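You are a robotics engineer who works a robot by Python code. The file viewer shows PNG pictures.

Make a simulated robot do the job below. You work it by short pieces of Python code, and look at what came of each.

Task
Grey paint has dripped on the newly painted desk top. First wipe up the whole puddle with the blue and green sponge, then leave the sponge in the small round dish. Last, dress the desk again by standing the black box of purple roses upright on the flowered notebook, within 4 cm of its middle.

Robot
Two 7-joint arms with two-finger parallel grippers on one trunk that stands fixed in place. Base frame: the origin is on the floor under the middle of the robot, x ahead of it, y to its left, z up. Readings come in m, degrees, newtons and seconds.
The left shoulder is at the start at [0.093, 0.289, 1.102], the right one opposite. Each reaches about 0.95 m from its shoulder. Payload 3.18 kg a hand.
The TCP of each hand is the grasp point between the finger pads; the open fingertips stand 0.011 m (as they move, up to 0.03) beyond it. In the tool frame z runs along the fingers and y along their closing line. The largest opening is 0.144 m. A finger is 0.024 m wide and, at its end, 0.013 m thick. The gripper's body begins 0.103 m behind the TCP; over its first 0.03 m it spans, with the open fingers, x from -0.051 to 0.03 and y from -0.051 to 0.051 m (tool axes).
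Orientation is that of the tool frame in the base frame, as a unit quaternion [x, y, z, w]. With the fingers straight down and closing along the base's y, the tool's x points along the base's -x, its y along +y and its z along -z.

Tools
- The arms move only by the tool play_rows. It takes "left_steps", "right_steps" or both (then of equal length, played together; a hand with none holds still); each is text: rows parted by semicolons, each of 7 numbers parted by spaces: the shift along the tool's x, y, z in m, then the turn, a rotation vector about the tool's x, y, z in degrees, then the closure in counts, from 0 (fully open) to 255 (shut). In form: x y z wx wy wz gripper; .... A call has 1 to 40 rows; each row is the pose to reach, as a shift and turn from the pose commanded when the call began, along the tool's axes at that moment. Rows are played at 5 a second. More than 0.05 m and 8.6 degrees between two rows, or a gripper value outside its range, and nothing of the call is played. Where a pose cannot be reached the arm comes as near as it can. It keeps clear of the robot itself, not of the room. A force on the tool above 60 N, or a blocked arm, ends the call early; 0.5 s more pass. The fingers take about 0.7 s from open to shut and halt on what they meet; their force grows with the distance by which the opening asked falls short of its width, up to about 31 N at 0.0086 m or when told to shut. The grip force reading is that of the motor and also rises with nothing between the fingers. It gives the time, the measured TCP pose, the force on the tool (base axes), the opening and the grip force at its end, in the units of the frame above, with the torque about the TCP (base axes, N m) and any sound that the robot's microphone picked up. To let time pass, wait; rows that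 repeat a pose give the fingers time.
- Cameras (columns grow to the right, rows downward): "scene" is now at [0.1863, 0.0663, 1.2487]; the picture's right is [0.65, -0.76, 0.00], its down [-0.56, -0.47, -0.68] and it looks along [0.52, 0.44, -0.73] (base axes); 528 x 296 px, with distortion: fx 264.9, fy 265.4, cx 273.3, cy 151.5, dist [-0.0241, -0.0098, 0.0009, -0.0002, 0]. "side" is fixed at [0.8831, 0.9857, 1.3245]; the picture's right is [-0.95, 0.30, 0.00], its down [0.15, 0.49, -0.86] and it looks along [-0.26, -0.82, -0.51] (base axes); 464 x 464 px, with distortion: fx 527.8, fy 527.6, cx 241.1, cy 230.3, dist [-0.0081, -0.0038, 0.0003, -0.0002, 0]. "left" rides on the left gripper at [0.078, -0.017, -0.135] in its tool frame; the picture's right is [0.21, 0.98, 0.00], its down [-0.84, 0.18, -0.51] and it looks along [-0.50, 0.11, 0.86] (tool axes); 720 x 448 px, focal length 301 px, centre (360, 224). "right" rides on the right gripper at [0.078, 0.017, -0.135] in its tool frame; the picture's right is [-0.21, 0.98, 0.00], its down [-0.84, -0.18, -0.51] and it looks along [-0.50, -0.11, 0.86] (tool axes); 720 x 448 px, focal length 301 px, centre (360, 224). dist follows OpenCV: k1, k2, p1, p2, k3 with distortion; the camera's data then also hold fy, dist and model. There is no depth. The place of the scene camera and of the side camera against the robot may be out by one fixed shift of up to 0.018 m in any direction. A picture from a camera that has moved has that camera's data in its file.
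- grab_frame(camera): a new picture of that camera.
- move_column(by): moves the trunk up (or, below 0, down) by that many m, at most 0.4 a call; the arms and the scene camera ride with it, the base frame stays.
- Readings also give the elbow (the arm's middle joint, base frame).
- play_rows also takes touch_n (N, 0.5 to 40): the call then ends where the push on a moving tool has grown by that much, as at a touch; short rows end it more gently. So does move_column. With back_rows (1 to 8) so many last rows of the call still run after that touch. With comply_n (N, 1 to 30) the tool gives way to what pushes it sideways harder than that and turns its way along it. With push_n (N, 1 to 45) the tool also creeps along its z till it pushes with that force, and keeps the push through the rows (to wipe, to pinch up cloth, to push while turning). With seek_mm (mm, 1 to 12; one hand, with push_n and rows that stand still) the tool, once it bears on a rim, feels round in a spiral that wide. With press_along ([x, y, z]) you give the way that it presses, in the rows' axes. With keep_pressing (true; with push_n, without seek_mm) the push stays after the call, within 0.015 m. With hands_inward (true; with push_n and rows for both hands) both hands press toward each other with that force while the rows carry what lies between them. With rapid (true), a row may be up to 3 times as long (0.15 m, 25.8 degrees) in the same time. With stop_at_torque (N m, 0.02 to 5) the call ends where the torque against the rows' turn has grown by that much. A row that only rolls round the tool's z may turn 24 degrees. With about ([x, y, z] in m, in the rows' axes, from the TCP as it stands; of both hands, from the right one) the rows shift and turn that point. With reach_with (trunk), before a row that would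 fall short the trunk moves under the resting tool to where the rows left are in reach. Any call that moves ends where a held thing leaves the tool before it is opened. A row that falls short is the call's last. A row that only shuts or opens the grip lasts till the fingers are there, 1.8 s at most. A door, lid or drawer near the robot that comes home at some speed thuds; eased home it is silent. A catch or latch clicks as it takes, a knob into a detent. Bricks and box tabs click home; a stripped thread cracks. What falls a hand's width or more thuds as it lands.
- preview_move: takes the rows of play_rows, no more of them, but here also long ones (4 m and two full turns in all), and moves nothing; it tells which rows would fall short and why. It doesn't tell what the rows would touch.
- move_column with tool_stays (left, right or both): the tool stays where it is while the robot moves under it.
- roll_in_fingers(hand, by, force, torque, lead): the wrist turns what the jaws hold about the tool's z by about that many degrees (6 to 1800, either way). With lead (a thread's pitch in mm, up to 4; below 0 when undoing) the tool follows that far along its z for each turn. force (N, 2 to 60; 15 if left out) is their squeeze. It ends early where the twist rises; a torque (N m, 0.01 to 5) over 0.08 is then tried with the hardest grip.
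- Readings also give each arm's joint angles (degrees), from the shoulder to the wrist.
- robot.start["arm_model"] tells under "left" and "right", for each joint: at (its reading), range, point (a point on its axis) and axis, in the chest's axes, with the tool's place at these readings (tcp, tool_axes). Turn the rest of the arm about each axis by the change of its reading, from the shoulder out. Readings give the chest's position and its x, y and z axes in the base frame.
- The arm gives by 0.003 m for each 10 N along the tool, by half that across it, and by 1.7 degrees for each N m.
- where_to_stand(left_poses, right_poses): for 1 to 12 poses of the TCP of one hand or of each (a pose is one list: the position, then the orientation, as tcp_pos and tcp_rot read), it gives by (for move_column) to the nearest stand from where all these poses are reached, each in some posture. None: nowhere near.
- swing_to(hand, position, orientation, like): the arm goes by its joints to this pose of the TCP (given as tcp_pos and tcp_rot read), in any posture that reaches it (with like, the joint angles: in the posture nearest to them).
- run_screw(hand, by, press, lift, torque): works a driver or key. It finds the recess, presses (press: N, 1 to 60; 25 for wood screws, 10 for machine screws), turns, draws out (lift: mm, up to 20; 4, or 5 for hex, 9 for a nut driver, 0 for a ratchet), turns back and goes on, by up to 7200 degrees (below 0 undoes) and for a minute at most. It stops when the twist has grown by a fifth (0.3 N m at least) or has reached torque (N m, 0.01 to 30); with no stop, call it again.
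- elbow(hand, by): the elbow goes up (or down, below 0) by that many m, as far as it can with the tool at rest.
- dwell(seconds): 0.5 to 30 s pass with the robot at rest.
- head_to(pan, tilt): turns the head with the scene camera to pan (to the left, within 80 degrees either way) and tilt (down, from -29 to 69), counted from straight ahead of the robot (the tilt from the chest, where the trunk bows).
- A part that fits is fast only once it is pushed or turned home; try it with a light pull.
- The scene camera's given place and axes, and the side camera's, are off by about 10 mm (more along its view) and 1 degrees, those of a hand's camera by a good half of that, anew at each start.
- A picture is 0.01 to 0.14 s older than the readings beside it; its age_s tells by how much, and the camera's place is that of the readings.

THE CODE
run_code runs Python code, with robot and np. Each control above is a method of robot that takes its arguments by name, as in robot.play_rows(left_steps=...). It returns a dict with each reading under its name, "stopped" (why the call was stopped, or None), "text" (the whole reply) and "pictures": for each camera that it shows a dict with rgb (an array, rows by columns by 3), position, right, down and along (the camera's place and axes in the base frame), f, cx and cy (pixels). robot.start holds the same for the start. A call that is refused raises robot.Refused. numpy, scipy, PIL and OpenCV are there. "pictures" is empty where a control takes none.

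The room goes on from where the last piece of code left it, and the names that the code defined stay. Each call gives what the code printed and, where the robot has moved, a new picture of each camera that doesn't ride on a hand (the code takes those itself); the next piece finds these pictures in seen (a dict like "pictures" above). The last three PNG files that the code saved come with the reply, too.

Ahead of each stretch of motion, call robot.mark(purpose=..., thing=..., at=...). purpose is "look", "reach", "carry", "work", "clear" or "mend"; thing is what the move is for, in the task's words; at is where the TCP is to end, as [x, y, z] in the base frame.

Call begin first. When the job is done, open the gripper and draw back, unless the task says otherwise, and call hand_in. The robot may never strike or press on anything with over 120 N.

Request:
begin()

```text
The code runs in /workdir/runs/start0.
t: 0.0
left_tcp_pos: [0.4887, 0.5129, 1.0298]
left_tcp_rot: [0.0, 1.0, 0.0, 0.0]
left_ft_force: [-0.2, -0.7, -1.0]
left_moment: [0.02, -0.02, -0.01]
left_opening: 0.1441
left_grip_force: 0.1
left_joint angles: [114.7, 75.5, -76.1, 102.2, 163.7, -153.1, 93.7]
left_elbow: [0.2077, 0.6318, 1.137]
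right_tcp_pos: [0.495, 0.0122, 1.0827]
right_tcp_rot: [0.0, 1.0, -0.001, 0.0]
right_ft_force: [0.1, 0.3, -0.1]
right_moment: [0.02, -0.01, 0.01]
right_opening: 0.1436
right_grip_force: 0.1
right_joint angles: [134.6, 8.2, -93.5, 86.6, -95.5, 114.2, -139.4]
right_elbow: [0.3988, -0.3094, 1.297]
trunk travel left (down, up): [-0.186, 0.184]
chest position: [0.0728, 0.0002, 1.1076]
chest axes: [[0.9782, -0.0002, -0.2076], [0.0002, 1.0, 0.0], [0.2076, 0.0, 0.9782]]
head pan, tilt: [40.4, 46.8]
at 0 s; pictures: scene, side
```

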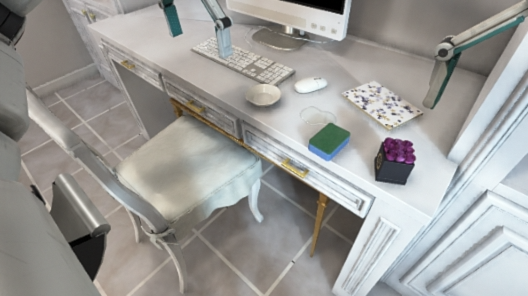

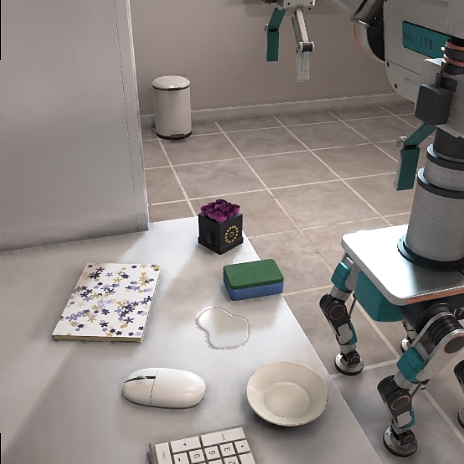

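```python
from PIL import Image
import cv2, json
print(robot.start.keys())
print(robot.start['arm_model'])
P={}
for c in ['scene','side','left','right']:
    r=robot.grab_frame(camera=c)
    p=r['pictures'][c]; P[c]=p
    print(c,{k:v for k,v in p.items() if k!='rgb'})
def save(p,name,s=1,box=None):
    im=Image.fromarray(p['rgb'] if isinstance(p,dict) else p)
    if box: im=im.crop(box)
    im=im.resize((int(im.width*s),int(im.height*s)),Image.LANCZOS); im.save(name)
save(P['left'],'left.png',2);save(P['right'],'right.png',2);save(P['scene'],'scene.png',3)
```

```text
dict_keys(['stopped', 'text', 't', 'left_tcp_pos', 'left_tcp_rot', 'left_ft_force', 'left_moment', 'left_opening', 'left_grip_force', 'left_joint angles', 'left_elbow', 'right_tcp_pos', 'right_tcp_rot', 'right_ft_force', 'right_moment', 'right_opening', 'right_grip_force', 'right_joint angles', 'right_elbow', 'trunk travel left (down, up)', 'chest position', 'chest axes', 'head pan, tilt', 'pictures', 'arm_model'])
{'left': {'at': [114.66, 75.47, -76.11, 102.24, 163.74, -153.07, 93.67], 'range': [[-66.0, 170.0], [-23.0, 147.0], [-147.0, 147.0], [2.0, 144.0], [-164.0, 164.0], [-164.0, 164.0], [-172.0, 172.0]], 'point': [[0.02, 0.2156, 0.0], [0.02, 0.2886, 0.0], [0.0449, 0.3943, 0.0114], [0.1266, 0.6333, 0.0572], [0.2126, 0.6136, 0.1262], [0.3698, 0.5123, 0.2574], [0.3813, 0.5123, 0.2036]], 'axis': [[0.0, -1.0, 0.0], [-0.4172, 0.0, 0.9088], [-0.228, -0.968, -0.1047], [0.6162, -0.0602, -0.7853], [-0.6883, 0.4433, -0.5742], [-0.9493, 0.055, 0.3094], [-0.208, 0.0002, 0.9781]], 'slides': [False, False, False, False, False, False, False], 'tcp': [0.4221, 0.5123, 0.0119], 'tool_axes': [[-0.9781, -0.0007, -0.208], [-0.0006, 1.0, -0.0003], [0.208, -0.0002, -0.9781]]}, 'right': {'at': [134.65, 8.23, -93.51, 86.61, -95.49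, 114.21, -139.4], 'range': [[-66.0, 170.0], [-23.0, 147.0], [-147.0, 147.0], [2.0, 144.0], [-164.0, 164.0], [-164.0, 164.0], [-172.0, 172.0]], 'point': [[0.02, -0.2156, 0.0], [0.02, -0.2886, 0.0], [0.0969, -0.3042, 0.0759], [0.2808, -0.3098, 0.2549], [0.3226, -0.211, 0.2871], [0.3651, 0.0124, 0.3095], [0.3765, 0.0124, 0.2557]], 'axis': [[0.0, -1.0, 0.0], [0.7027, 0.0, -0.7115], [0.7041, -0.1432, 0.6955], [-0.6952, 0.0605, 0.7163], [0.1861, 0.9776, 0.098], [-0.4478, 0.6576, -0.6058], [0.2068, 0.0001, -0.9784]], 'slides': [False, False, False, False, False, False, False], 'tcp': [0.417, 0.0124, 0.0639], 'tool_axes': [[-0.9784, 0.0, -0.2068], [0.0, 1.0, 0.0001], [0.2068, 0.0001, -0.9784]]}}
scene {'position': array([0.1863, 0.0663, 1.2487]), 'right': array([ 0.6474, -0.7621,  0.    ]), 'down': array([-0.5556, -0.472 , -0.6845]), 'along': array([ 0.5217,  0.4432, -0.729 ]), 'f': 264.9, 'cx': 273.3, 'cy': 151.5, 'fy': 265.4, 'dist': array([-0.0241, -0.0098,  0.0009, -0.0002,  0.    ]), 'model': 'radial', 'age_s': 0.039}
side {'position': array([0.8831, 0.9857, 1.3245]), 'right': array([-0.9545,  0.2983,  0.    ]), 'down': array([ 0.1534,  0.4908, -0.8577]), 'along': array([-0.2558, -0.8186, -0.5142]), 'f': 527.8, 'cx': 241.1, 'cy': 230.3, 'fy': 527.6, 'dist': array([-0.0081, -0.0038,  0.0003, -0.0002,  0.    ]), 'model': 'radial', 'age_s': 0.036}
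left {'position': array([0.4123, 0.495 , 1.1646]), 'right': array([-0.2099,  0.9777, -0.0015]), 'down': array([0.8416, 0.1814, 0.5087]), 'along': array([ 0.4976,  0.1056, -0.861 ]), 'f': 300.9, 'cx': 360.0, 'cy': 224.0, 'age_s': 0.022}
right {'position': array([0.4183, 0.0287, 1.2182]), 'right': array([0.2085, 0.978 , 0.0014]), 'down': array([ 0.8424, -0.1804,  0.5078]), 'along': array([ 0.4969, -0.1046, -0.8615]), 'f': 300.9, 'cx': 360.0, 'cy': 224.0, 'age_s': 0.041}
at 0 s; pictures: left.png, right.png, scene.png
```

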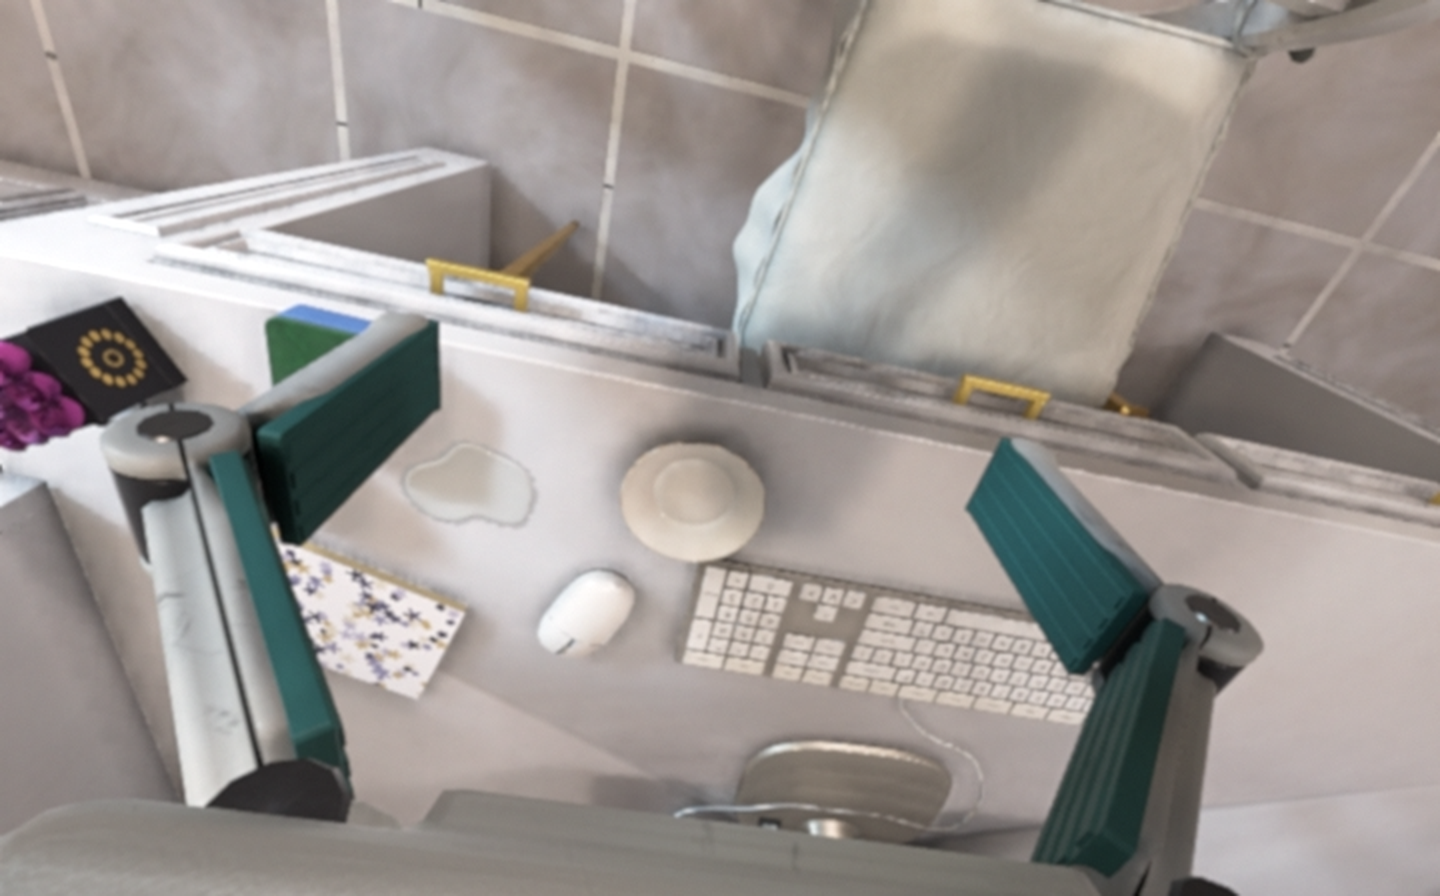

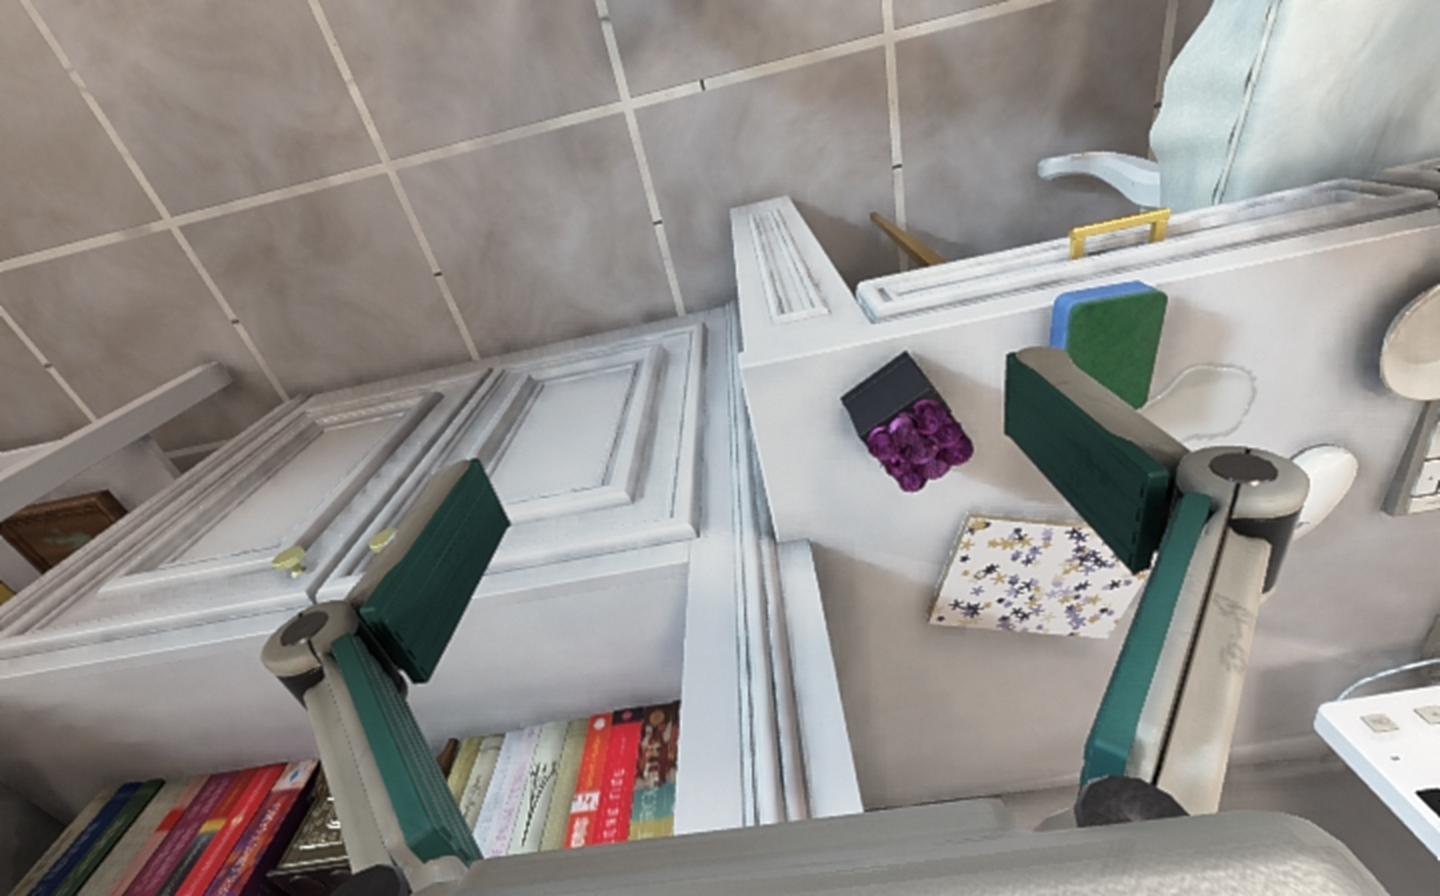

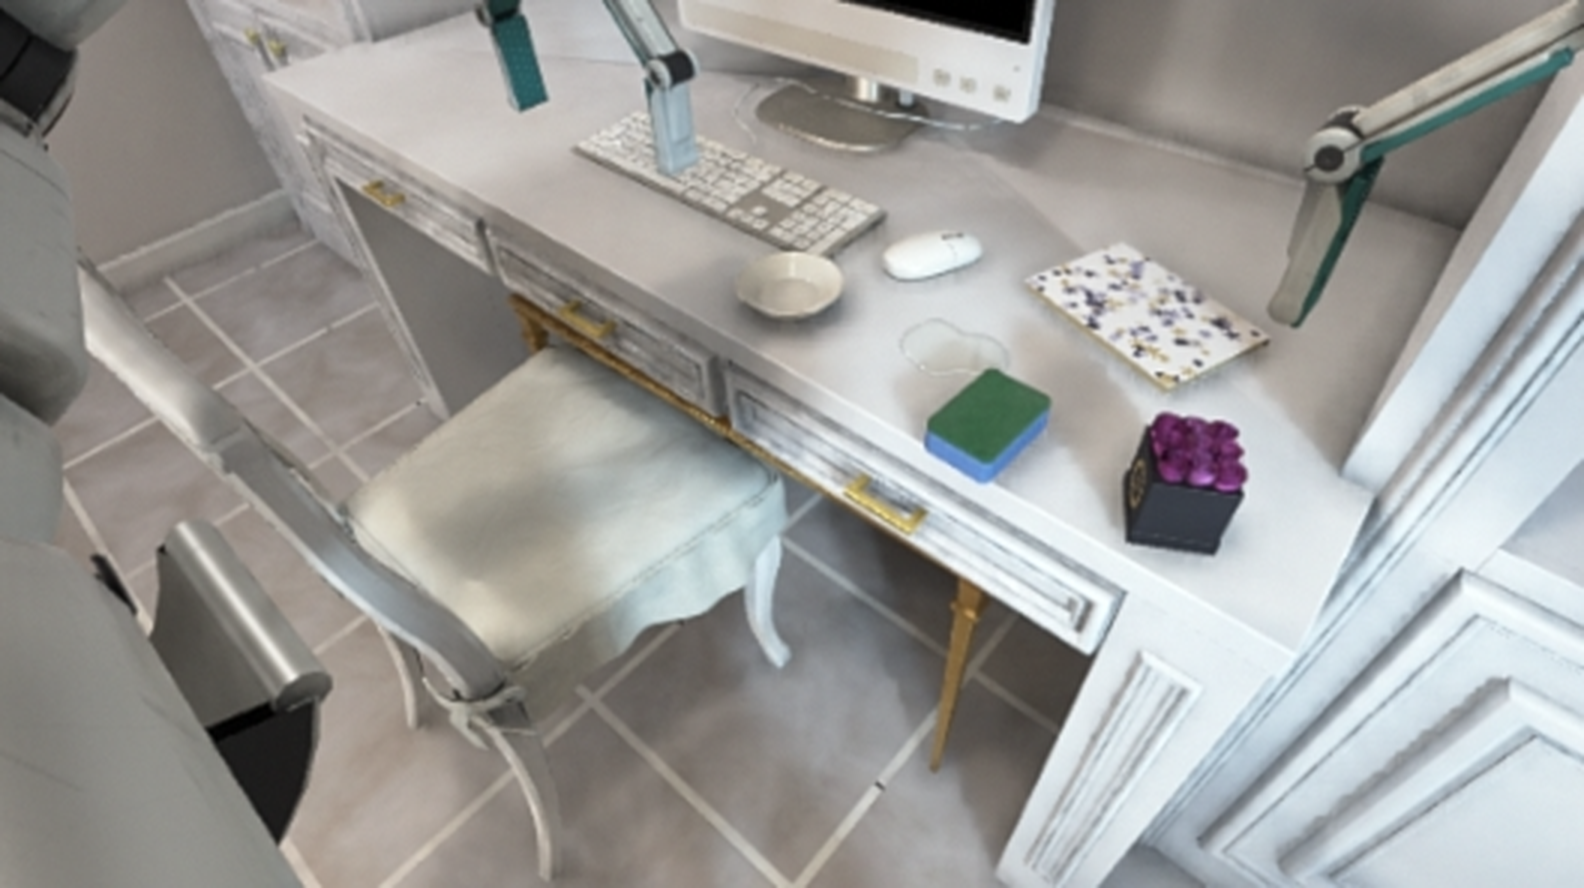

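```python
def avg(c,n=6):
    ps=[robot.grab_frame(camera=c)['pictures'][c] for _ in range(n)]
    p=dict(ps[0]); p['rgb']=np.mean([q['rgb'].astype(float) for q in ps],0).round().astype(np.uint8); return p
for c in P: P[c]=avg(c,3)
from PIL import ImageDraw
def crop(p,name,box,s,step=10,pts=None):
    im=Image.fromarray(p['rgb']).crop(box); im=im.resize((im.width*s,im.height*s),Image.BICUBIC)
    d=ImageDraw.Draw(im)
    for x in range((box[0]//step+1)*step,box[2],step):
        X=(x-box[0]+.5)*s; d.line([(X,0),(X,8)],fill='red'); d.text((X+2,8),str(x),fill='red')
    for y in range((box[1]//step+1)*step,box[3],step):
        Y=(y-box[1]+.5)*s; d.line([(0,Y),(8,Y)],fill='red'); d.text((10,Y-4),str(y),fill='red')
    if pts is not None:
        for u,v in pts:
            X=(u-box[0]+.5)*s;Y=(v-box[1]+.5)*s; d.ellipse([X-2,Y-2,X+2,Y+2],fill='red')
    im.save(name)
crop(P['side'],'a.png',(170,185,350,365),7)
crop(P['scene'],'b.png',(235,65,435,195),7)
crop(P['right'],'c.png',(400,120,720,330),5)
```

```text
at 0 s; pictures: a.png, b.png, c.png
```

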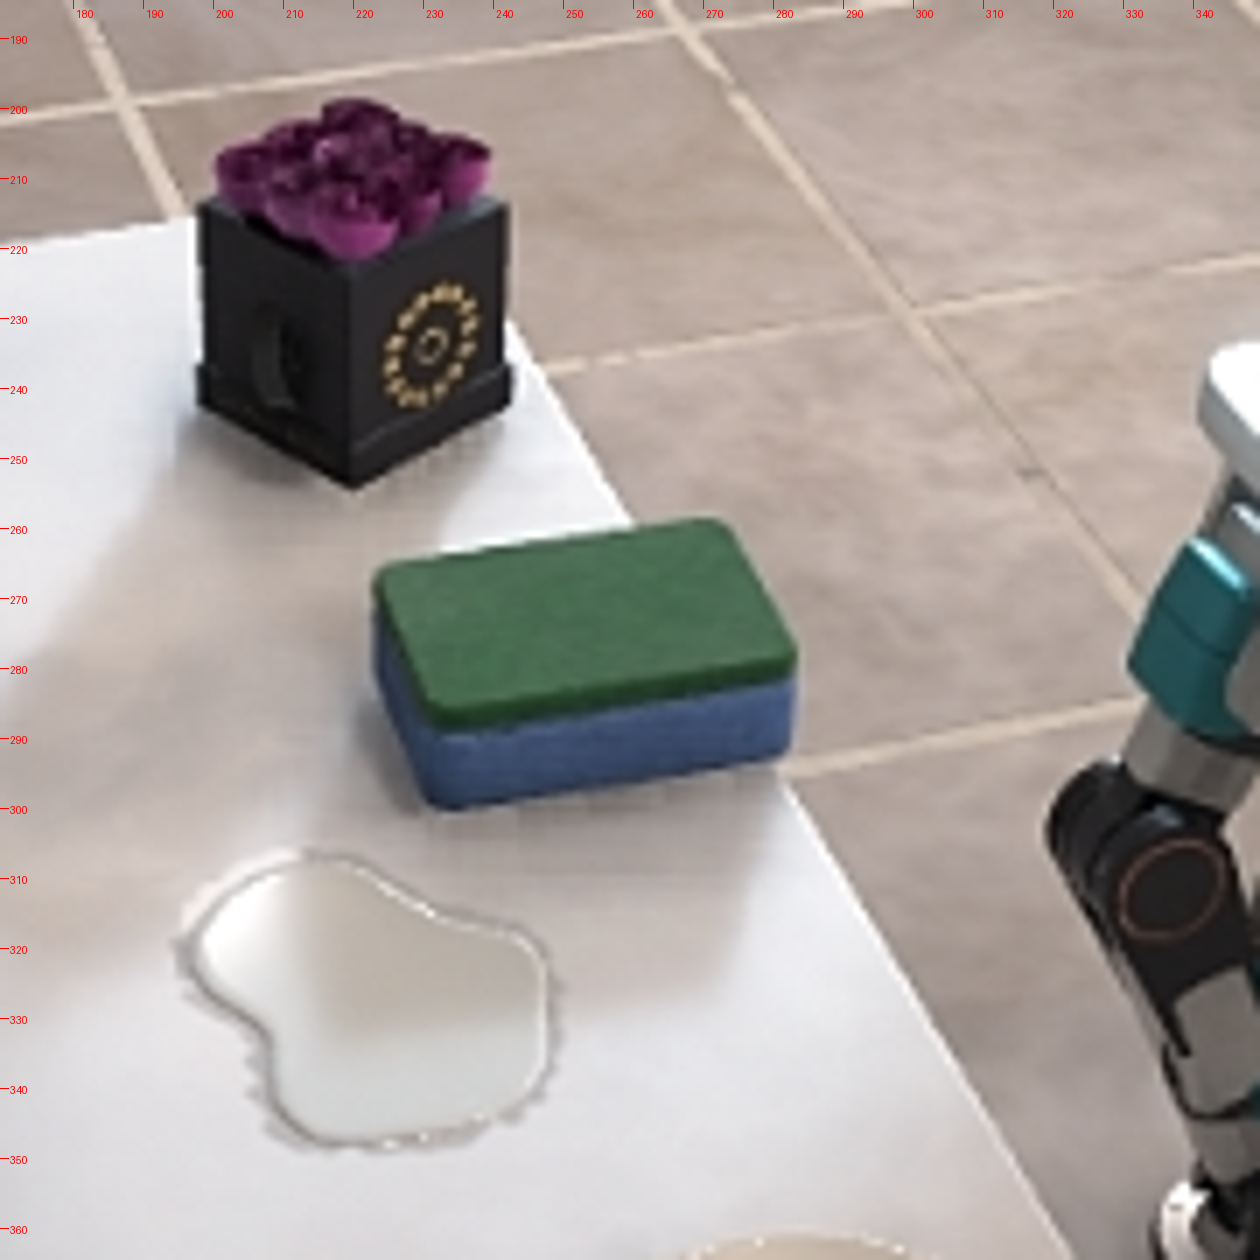

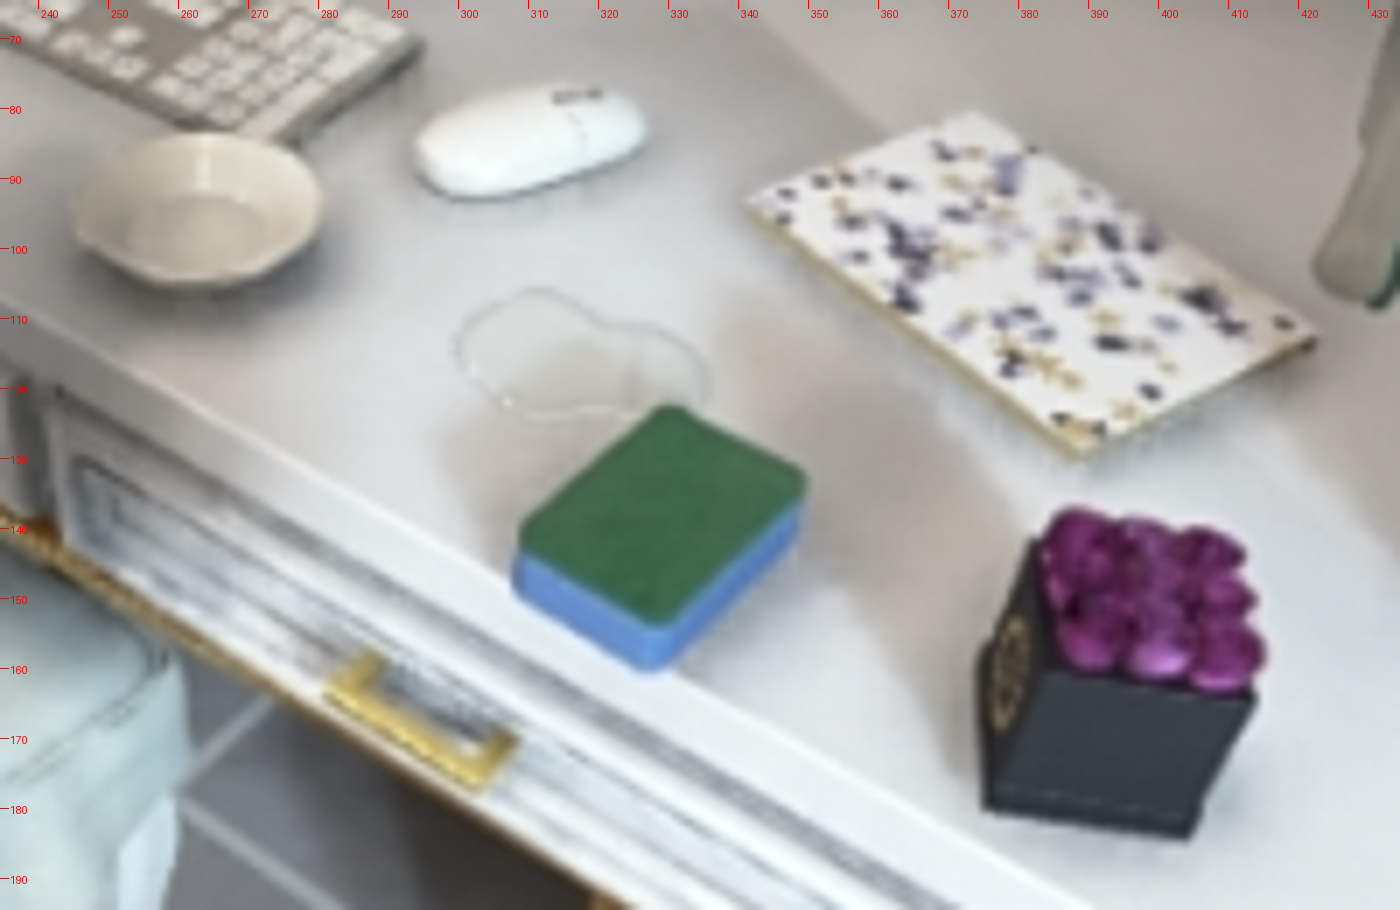

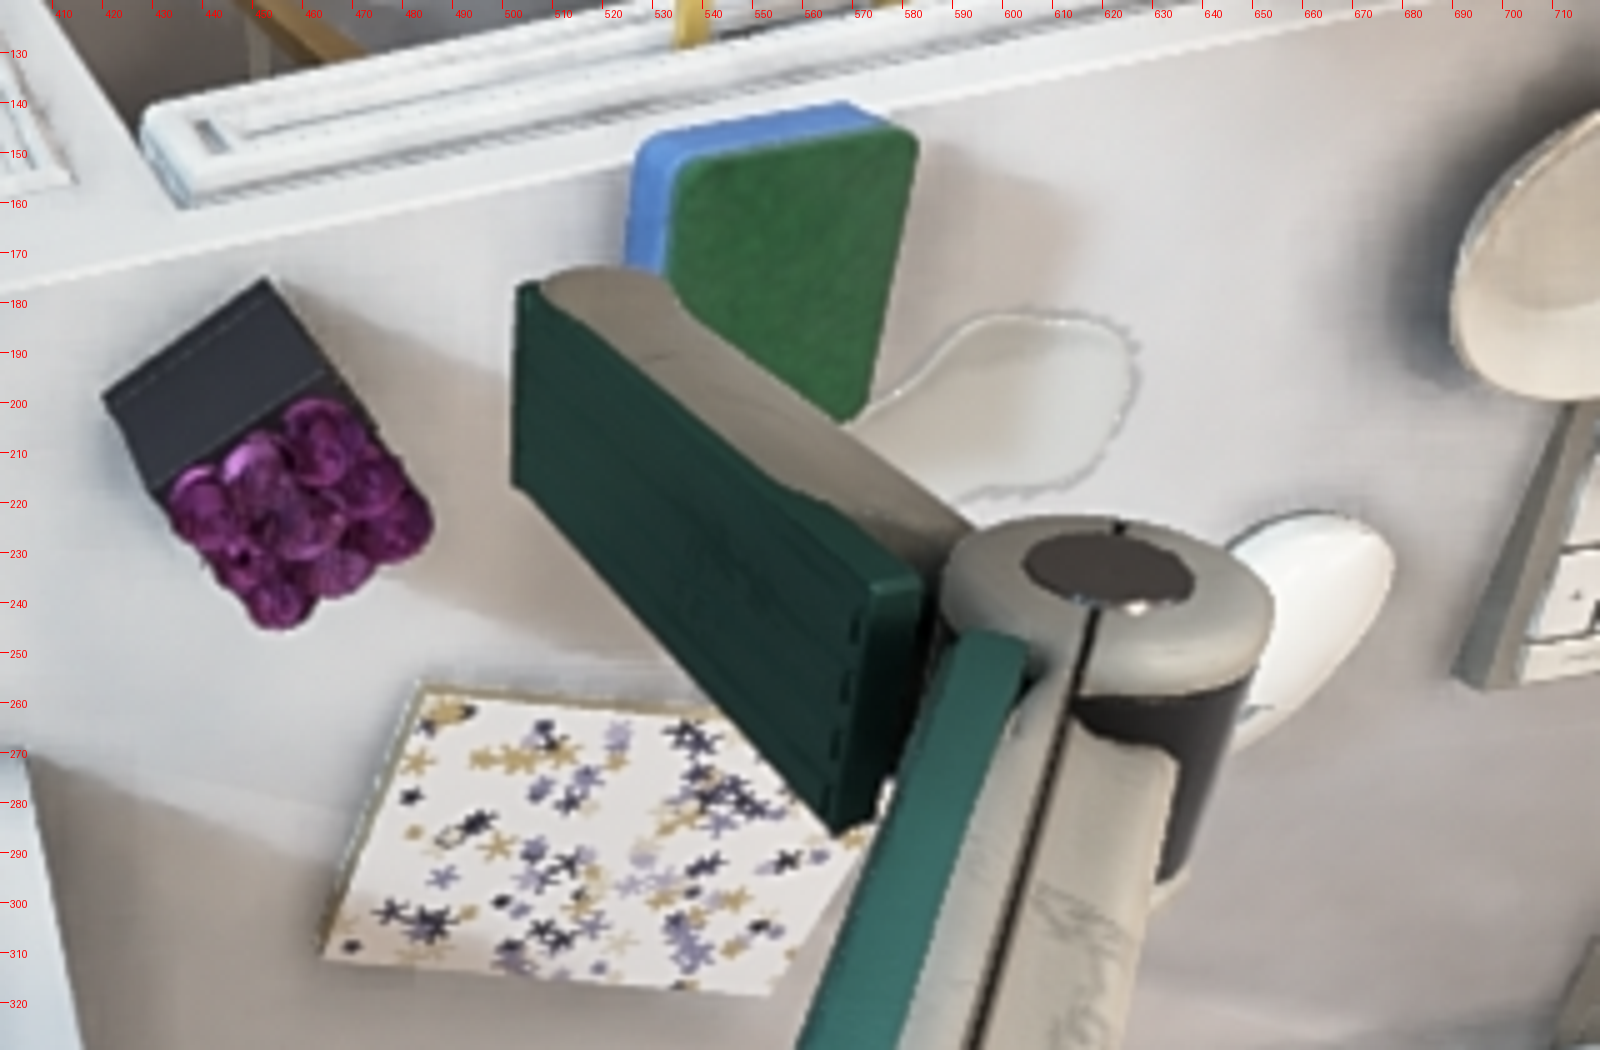

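```python
crop(P['side'],'a.png',(40,250,340,464),5)
crop(P['left'],'b.png',(0,115,280,360),5)
crop(P['left'],'c.png',(200,170,450,360),6)
```

```text
at 0 s; pictures: a.png, b.png, c.png
```

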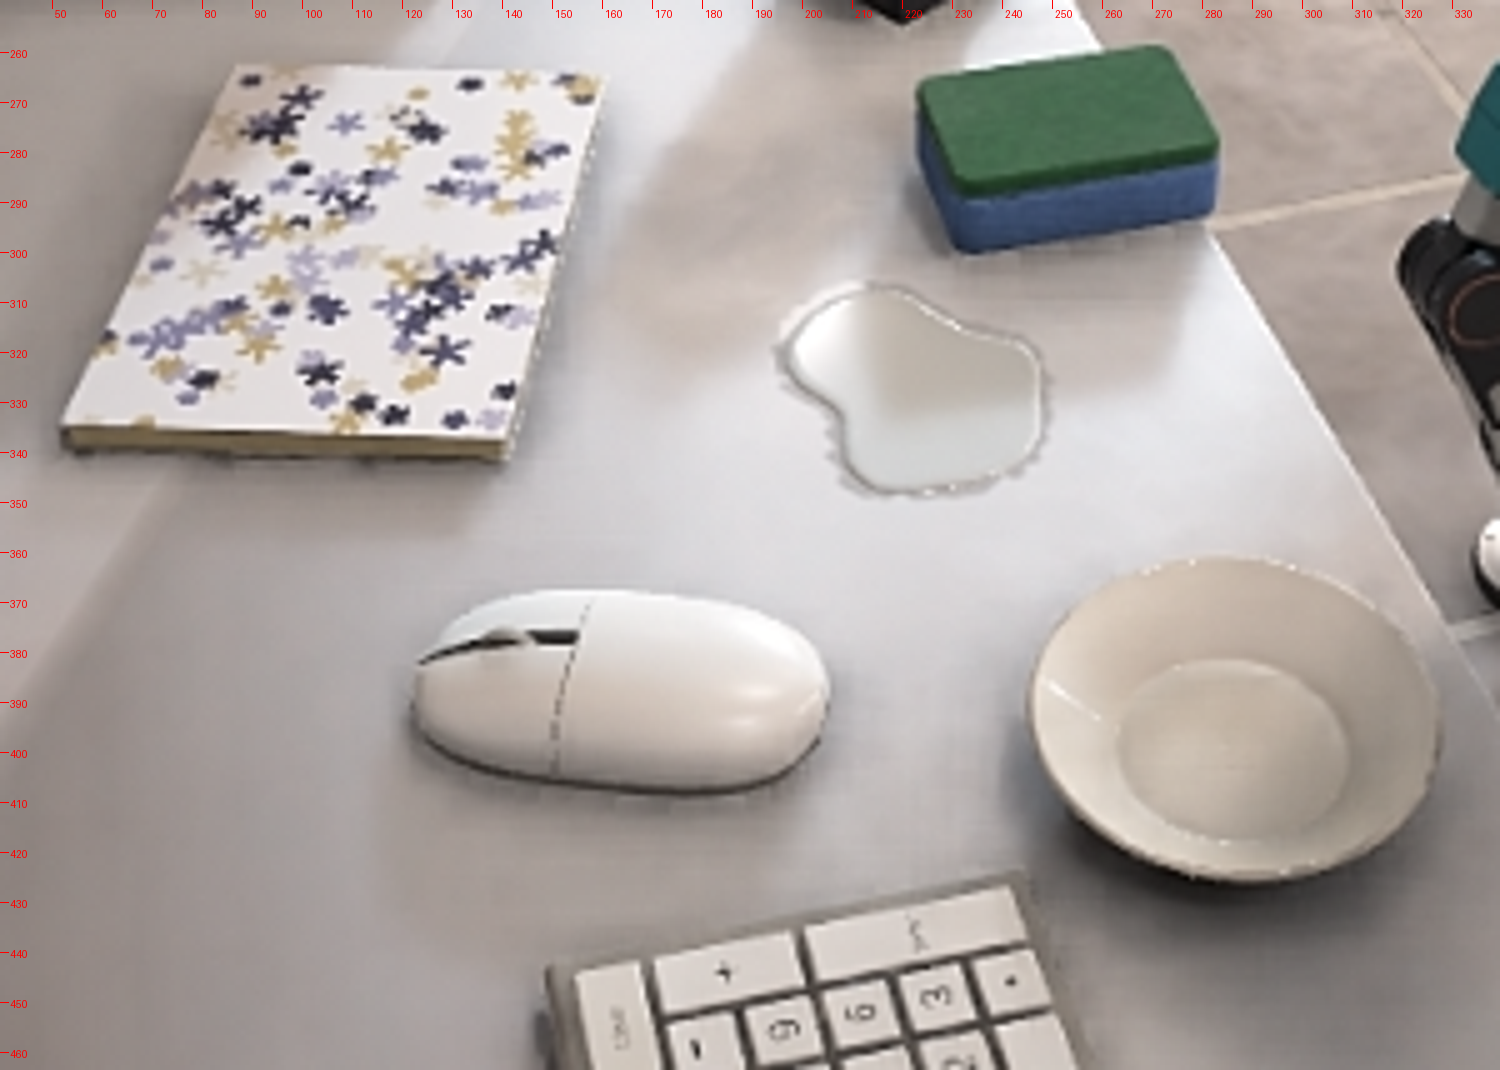

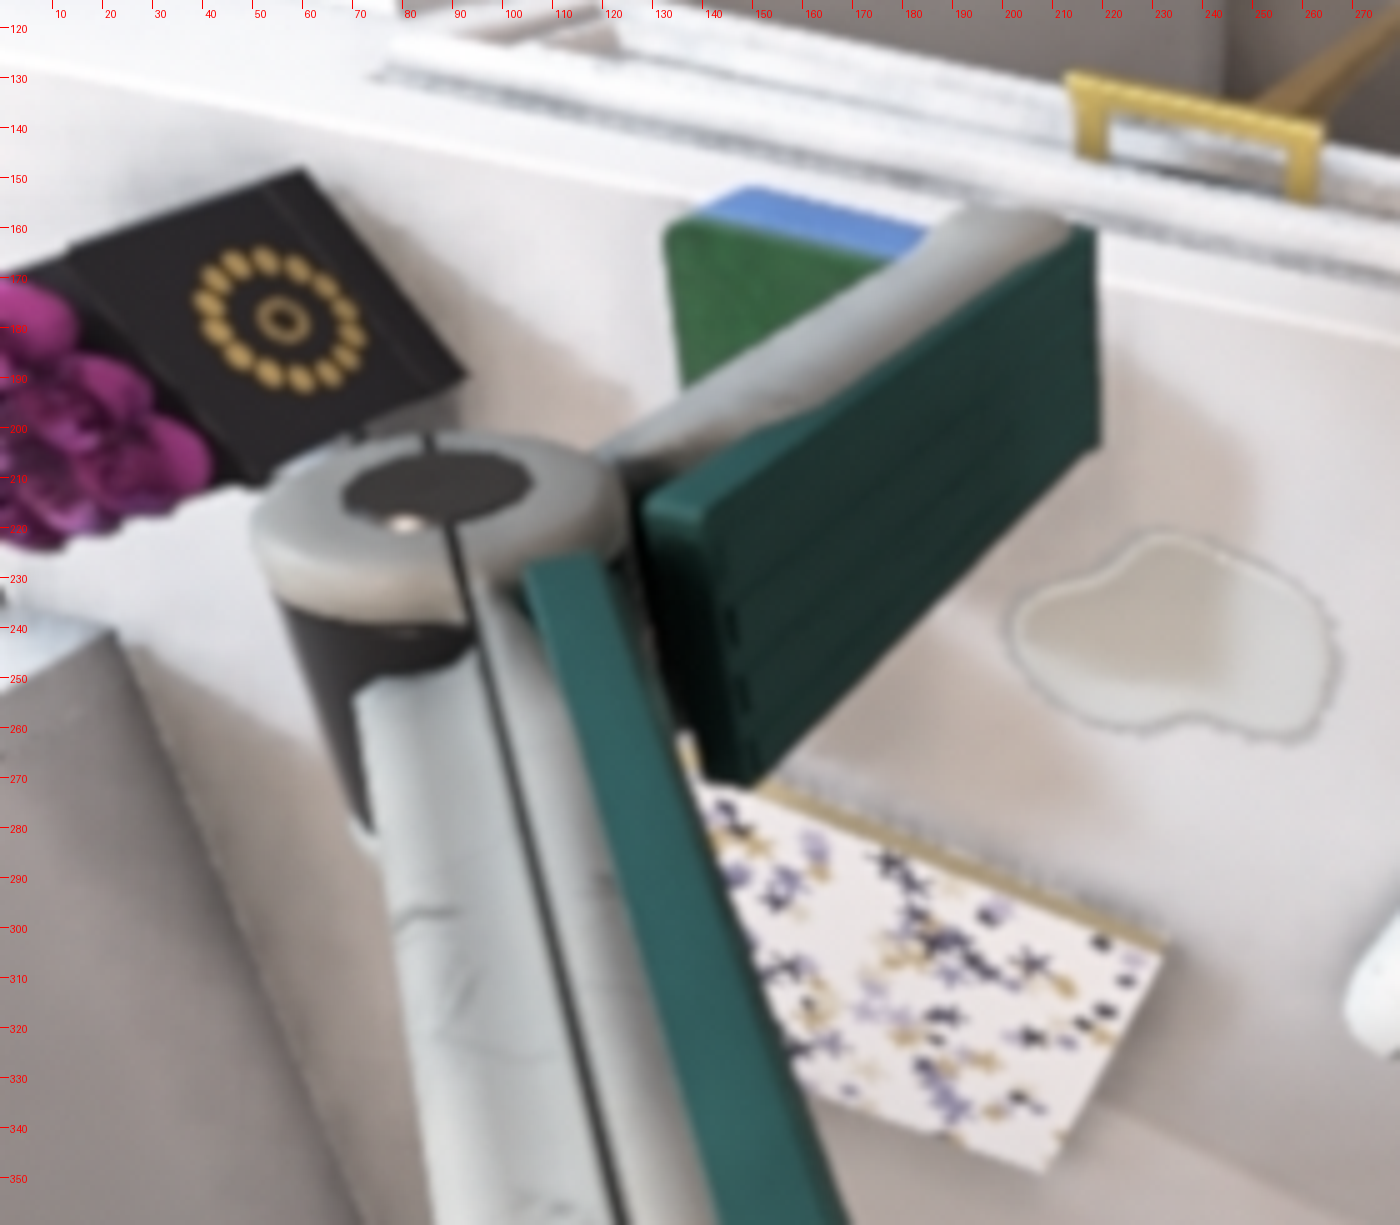

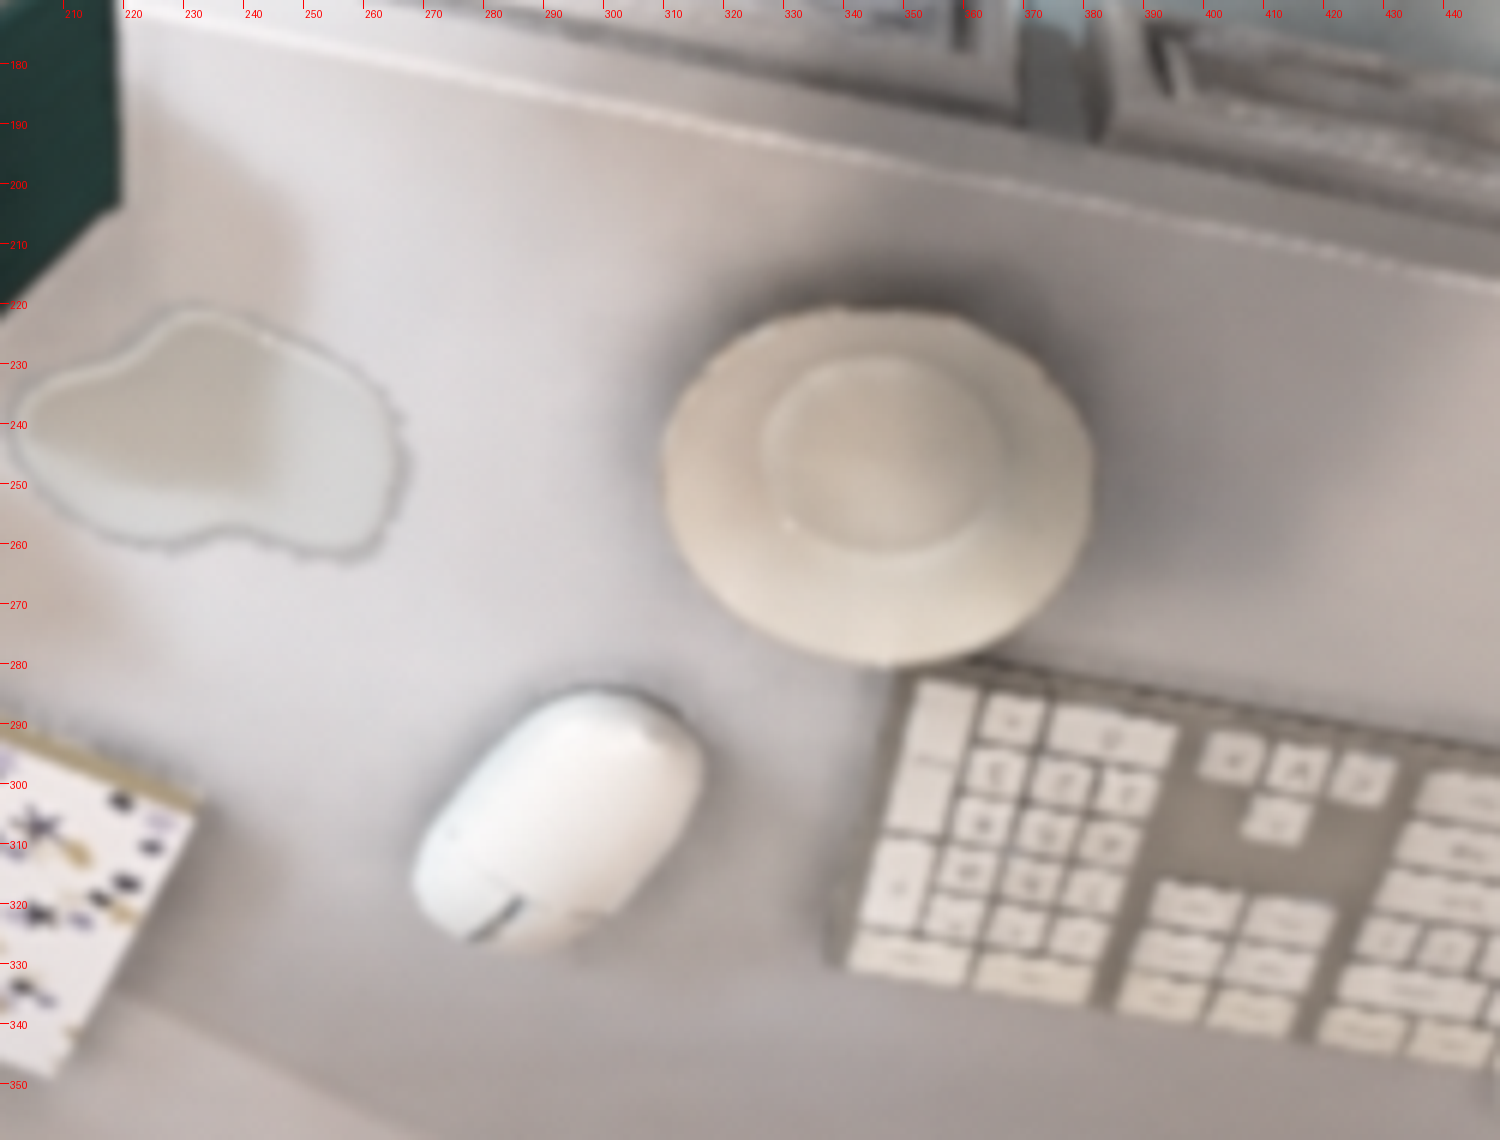

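```python
from scipy.spatial.transform import Rotation as Rot
from scipy.optimize import least_squares
np.set_printoptions(precision=4,suppress=True,linewidth=160)
def cv_(box,s): return lambda X,Y:(box[0]+X/s-.5,box[1]+Y/s-.5)
sa=cv_((170,185),7); sb=cv_((40,250),5); sc=cv_((235,65),7); rc=cv_((400,120),5); lb=cv_((0,115),5); lc=cv_((200,170),6)
obs={
'N1':dict(side=sb(606,73),scene=sc(1085,447),right=rc(425,692)),
'N2':dict(side=sb(506,438),scene=sc(745,200),left=lb(1164,955)),
'N3':dict(side=sb(62,424),scene=sc(972,110),left=lb(1045,1172),right=rc(770,996)),
'N4':dict(side=sb(236,65),scene=sc(1320,332),right=rc(322,958)),
'B1':dict(side=sa(512,404),scene=sc(985,810),right=rc(265,277),left=lb(303,167)),
'B2':dict(side=sa(353,491),left=lb(468,375)),
'B3':dict(scene=sc(1190,840),right=rc(102,397)),
'T1':dict(side=sa(508,203),scene=sc(1045,668),right=rc(335,370),left=lb(68,247)),
'T2':dict(side=sa(353,265),scene=sc(1033,541)),
'T3':dict(scene=sc(1258,700),right=rc(152,492)),
'logo':dict(side=sa(431,346),left=lb(283,321),scene=sc(1010,672)),
'F1':dict(side=sb(320,372),left=lb(1028,1036),right=rc(786,861)),
'F2':dict(side=sb(204,380),left=lb(1019,1098),right=rc(760,927)),
'F3':dict(side=sb(251,80),right=rc(351,946),scene=sc(1283,322)),
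'F4':dict(side=sb(470,84),right=rc(411,796),scene=sc(1150,391)),
'F5':dict(side=sb(505,390),left=lb(1102,942),scene=sc(784,219)),
'K+':dict(side=sb(726,971),left=lc(899,886)),
'K3':dict(side=sb(936,996),left=lc(997,773)),
'K.':dict(side=sb(1011,981),left=lc(1014,719)),
'H1':dict(left=lb(1068,74),scene=sc(480,790),right=(1073/2-.5,231/2-.5)),
'H2':dict(left=lb(1323,127),scene=sc(325,692),right=(1168/2-.5,211/2-.5)),
}
def cam(p,d=np.zeros(6)):
    R=np.array([p['right'],p['down'],p['along']]).T
    U,_,Vt=np.linalg.svd(R);R=U@Vt
    return np.array(p['position'])+R@d[:3], R@Rot.from_rotvec(d[3:]).as_matrix()
def KD(p): return np.array([[p['f'],0,p['cx']],[0,p.get('fy',p['f']),p['cy']],[0,0,1.]]), np.array(p.get('dist',np.zeros(5)),float)
def proj(p,X,d=np.zeros(6)):
    C,R=cam(p,d);K,D=KD(p);Xc=(np.atleast_2d(X)-C)@R
    return cv2.projectPoints(Xc,np.zeros(3),np.zeros(3),K,D)[0].reshape(-1,2)
def ray(p,uv,d=np.zeros(6)):
    C,R=cam(p,d);K,D=KD(p);n=cv2.undistortPoints(np.array(uv,float).reshape(-1,1,2),K,D).reshape(-1,2)
    v=np.c_[n,np.ones(len(n))]@R.T;return C,v/np.linalg.norm(v,axis=1)[:,None]
def onz(p,uv,z,d=np.zeros(6)):
    C,v=ray(p,uv,d);return C+v*((z-C[2])/v[:,2])[:,None]
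def tri(o,D=None):
    A=np.zeros((3,3));b=np.zeros(3)
    for c,uv in o.items():
        C,v=ray(P[c],uv,D[c] if D else np.zeros(6));v=v[0];M=np.eye(3)-np.outer(v,v);A+=M;b+=M@C
    return np.linalg.solve(A,b)
names=list(obs);cams=['scene','side','left','right']
X0=np.array([tri(obs[n]) for n in names])
sig={'scene':[.01,.01,.013]+[np.radians(.7)]*3,'side':[.01,.01,.013]+[np.radians(.7)]*3,'left':[.004]*3+[np.radians(.4)]*3,'right':[.004]*3+[np.radians(.4)]*3}
def res(x):
    D={c:x[6*i:6*i+6] for i,c in enumerate(cams)};X=x[24:].reshape(-1,3);r=[]
    for n,Xn in zip(names,X):
        for c,uv in obs[n].items(): r+=list((proj(P[c],Xn,D[c])[0]-uv)/.6)
    for c in cams:r+=list(D[c]/sig[c])
    zs=[X[names.index(n),2] for n in names if n[0] in 'NF'];r+=list((np.array(zs)-np.mean(zs))/.001)
    zs=[X[names.index(n),2] for n in names if n[0] in 'B'];r+=list((np.array(zs)-np.mean(zs))/.001)
    zs=[X[names.index(n),2] for n in names if n[0] in 'T'];r+=list((np.array(zs)-np.mean(zs))/.001)
    return np.array(r)
s=least_squares(res,np.r_[np.zeros(24),X0.ravel()],loss='soft_l1',x_scale=.01)
D={c:s.x[6*i:6*i+6] for i,c in enumerate(cams)};X=dict(zip(names,s.x[24:].reshape(-1,3)))
for c in cams:print(c,D[c][:3],np.degrees(D[c][3:]))
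for n,x0 in zip(names,X0):print(n,X[n],x0,[round(float(np.linalg.norm(proj(P[c],X[n],D[c])[0]-uv)),1) for c,uv in obs[n].items()])
```

```text
scene [ 0.0048 -0.0065  0.0057] [ 0.0865 -0.9012  0.435 ]
side [-0.0017 -0.0025  0.0086] [ 0.1283  0.0742 -0.2088]
left [0.0013 0.0035 0.004 ] [ 0.2828  0.3128 -0.3544]
right [-0.0026 -0.0052 -0.0042] [-0.0926 -0.0658  0.0139]
N1 [0.784  0.1802 0.7798] [0.7883 0.1774 0.7765] [0.3, 0.5, 0.5]
N2 [0.846  0.3636 0.7798] [0.8507 0.3566 0.7728] [0.1, 0.3, 0.2]
N3 [0.9732 0.3194 0.7806] [0.9778 0.3144 0.7784] [0.2, 0.3, 0.3, 0.1]
N4 [0.912  0.1375 0.7804] [0.9169 0.1337 0.7779] [0.0, 0.3, 0.2]
B1 [0.6145 0.1348 0.768 ] [0.6149 0.1304 0.7654] [0.2, 0.2, 0.1, 0.2]
B2 [0.6691 0.1643 0.768 ] [0.6685 0.1541 0.7591] [0.2, 0.2]
B3 [0.6457 0.0794 0.7679] [0.6517 0.0751 0.763 ] [0.2, 0.1]
T1 [0.6162 0.1366 0.8336] [0.6158 0.1319 0.832 ] [0.1, 0.6, 0.5, 2.2]
T2 [0.666  0.1608 0.8344] [0.6665 0.1543 0.8289] [0.9, 0.7]
T3 [0.6454 0.0826 0.834 ] [0.6498 0.0784 0.8319] [0.1, 0.1]
logo [0.6423 0.1491 0.8008] [0.6418 0.1403 0.7949] [0.3, 0.2, 0.1]
F1 [0.8967 0.317  0.7803] [0.8991 0.3145 0.779 ] [0.2, 0.5, 0.3]
F2 [0.9314 0.3114 0.7805] [0.9341 0.3089 0.7794] [0.2, 0.3, 0.1]
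F3 [0.9074 0.1498 0.7806] [0.9122 0.1465 0.7785] [0.2, 0.1, 0.4]
F4 [0.8322 0.1744 0.7802] [0.8365 0.1714 0.7773] [0.1, 0.2, 0.2]
F5 [0.8434 0.3427 0.7802] [0.8479 0.3355 0.7737] [0.1, 0.1, 0.2]
K+ [0.823  0.5691 0.785 ] [0.8274 0.5677 0.7786] [0.2, 0.3]
K3 [0.7766 0.5878 0.7812] [0.7802 0.5872 0.7746] [0.1, 0.1]
K. [0.7578 0.5879 0.7792] [0.7611 0.5876 0.7724] [0.1, 0.2]
H1 [0.5724 0.2987 0.6857] [0.5728 0.2933 0.6852] [0.1, 0.3, 0.1]
H2 [0.5728 0.3763 0.6837] [0.5739 0.3711 0.6825] [0.1, 0.1, 0.1]
at 0 s; pictures: none, as the robot has not moved
```

```python
zt=0.768
# sponge: rounded box fit
def rrect(cx,cy,a,L,W,r,z,n=8):
    pts=[]
    for k,(sx,sy) in enumerate([(1,1),(-1,1),(-1,-1),(1,-1)]):
        for t in np.linspace(k*np.pi/2,(k+1)*np.pi/2,n): pts.append([sx*(L/2-r)+r*np.cos(t),sy*(W/2-r)+r*np.sin(t)])
    pts=np.array(pts)@np.array([[np.cos(a),np.sin(a)],[-np.sin(a),np.cos(a)]])+[cx,cy]
    return np.c_[pts,np.full(len(pts),z)]
sil={'side':[sa(*q) for q in [(450,551),(600,530),(700,517),(760,585),(797,660),(793,740),(700,772),(550,795),(450,810),(400,740),(373,660),(373,585)]],
'scene':[sc(*q) for q in [(668,405),(740,437),(807,480),(797,540),(720,615),(650,673),(580,632),(513,580),(520,530),(590,465)]],
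'right':[rc(*q) for q in [(627,240),(636,160),(660,133),(750,116),(845,101),(885,119),(918,145),(895,290),(868,400),(845,422)]],
'left':[lb(*q) for q in [(680,380),(665,240),(710,205),(752,186),(840,207),(920,228)]]}
top={'scene':[sc(*q) for q in [(660,615),(590,580),(740,545)]],'side':[sa(*q) for q in [(600,688),(750,665),(410,650)]]}
def rs(x):
    cx,cy,a,L,W,H=x;r=[]
    T=rrect(cx,cy,a,L,W,.007,zt+H);B=rrect(cx,cy,a,L,W,.007,zt)
    for c,q in sil.items():
        h=cv2.convexHull(proj(P[c],np.r_[T,B],D[c]).astype(np.float32));r+=[cv2.pointPolygonTest(h,tuple(map(float,u)),True) for u in q]
    for c,q in top.items():
        h=cv2.convexHull(proj(P[c],T,D[c]).astype(np.float32));r+=[cv2.pointPolygonTest(h,tuple(map(float,u)),True) for u in q]
    return np.array(r)
f=least_squares(rs,[.65,.28,.1,.09,.06,.03],diff_step=1e-3);print('sponge',f.x,np.degrees(f.x[2]),np.abs(f.fun).max());SP=f.x
pud_s=onz(P['side'],[sa(*q) for q in [(175,950),(215,880),(300,845),(370,862),(440,905),(520,925),(555,965),(562,1030),(545,1097),(490,1130),(400,1150),(320,1150),(268,1130),(247,1060),(245,1030),(200,995)]],zt,D['side'])
pud_l=onz(P['left'],[lc(*q) for q in [(5,430),(40,385),(120,360),(190,303),(270,330),(360,375),(412,465),(380,555),(340,565),(240,535),(160,555),(60,515)]],zt,D['left'])
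print(pud_s[:,:2].min(0),pud_s[:,:2].max(0),pud_l[:,:2].min(0),pud_l[:,:2].max(0))
def circfit(o,x0):
    def r(x):
        out=[]
        for c,q in o.items():
            p=onz(P[c],q,x[2],D[c]);out+=list(np.linalg.norm(p[:,:2]-x[:2],axis=1)-x[3])
        return np.array(out)
    f=least_squares(r,x0);return f.x,np.abs(f.fun).max()
print('rim',circfit({'side':[sb(*q) for q in [(1029,705),(1080,605),(1220,556),(1350,595),(1440,720),(1390,830),(1250,880),(1100,828)]],'left':[lc(*q) for q in [(661,470),(720,605),(885,666),(1040,600),(1095,480),(1040,370),(720,362)]],'scene':[sc(*q) for q in [(77,212),(120,153),(205,132),(290,155),(323,200)]],'right':[rc(*q) for q in [(1460,340),(1510,390),(1570,402)]]},[.68,.52,.79,.06]))
print('floor',circfit({'side':[sb(*q) for q in [(1117,745),(1160,680),(1230,660),(1310,690),(1349,755),(1310,820),(1240,842),(1160,818)]],'left':[lc(*q) for q in [(764,450),(800,378),(880,355),(965,383),(1002,455),(965,530),(885,553),(795,522)]]},[.68,.52,.77,.03]))
print('edge',onz(P['left'],[lc(300,50),lc(900,165),lc(1400,272)],zt,D['left']))
# ortho
xs=np.arange(1.02,.55,-.0005);ys=np.arange(.65,0.,-.0005)
G=np.stack(np.meshgrid(xs,ys,indexing='ij'),-1);G3=np.c_[G.reshape(-1,2),np.full(G.shape[0]*G.shape[1],zt)]
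def fproj(p,X,d):
    C,R=cam(p,d);K,Dd=KD(p);Xc=(X-C)@R;x=Xc[:,0]/Xc[:,2];y=Xc[:,1]/Xc[:,2];r2=x*x+y*y;k=1+Dd[0]*r2+Dd[1]*r2*r2
    xd=x*k+2*Dd[2]*x*y+Dd[3]*(r2+2*x*x);yd=y*k+Dd[2]*(r2+2*y*y)+2*Dd[3]*x*y
    return np.c_[xd*K[0,0]+K[0,2],yd*K[1,1]+K[1,2]]
def ortho(p,d,name,z=None,polys=()):
    g=G3.copy()
    if z is not None:g[:,2]=z
    m=fproj(p,g,d).reshape(G.shape).astype(np.float32);im=Image.fromarray(cv2.remap(p['rgb'],m[...,0],m[...,1],cv2.INTER_CUBIC));dr=ImageDraw.Draw(im)
    for x in np.arange(.6,1.01,.05):
        for y in np.arange(.05,.64,.05):
            u,v=(ys[0]-y)/.0005,(xs[0]-x)/.0005;dr.line([(u-3,v),(u+3,v)],fill='red');dr.line([(u,v-3),(u,v+3)],fill='red')
        dr.text((2,v-5),'%.2f'%x,fill='red')
    for y in np.arange(.05,.64,.05):dr.text(((ys[0]-y)/.0005-10,2),'%.2f'%y,fill='red')
    for q in polys: dr.line([((ys[0]-a[1])/.0005,(xs[0]-a[0])/.0005) for a in list(q)+[q[0]]],fill='blue')
    im.save(name)
ortho(P['side'],D['side'],'a.png',polys=[rrect(*SP[:5],.007,zt)]);ortho(P['left'],D['left'],'b.png');ortho(P['right'],D['right'],'c.png')
```

```text
sponge [ 0.6406  0.2772 -0.0451  0.0929  0.0646  0.0308] -2.581957883641866 1.0983198147638153
[0.6768 0.3078] [0.7579 0.4132] [0.6776 0.3094] [0.7604 0.4142]
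rim (array([0.6804, 0.5349, 0.7918, 0.0533]), np.float64(0.003225597701372006))
floor (array([0.6803, 0.5348, 0.7761, 0.0307]), np.float64(0.001196032365714663))
edge [[0.6029 0.3809 0.768 ]
 [0.6013 0.523  0.768 ]
 [0.603  0.6503 0.768 ]]
at 0 s; pictures: a.png, b.png, c.png
```

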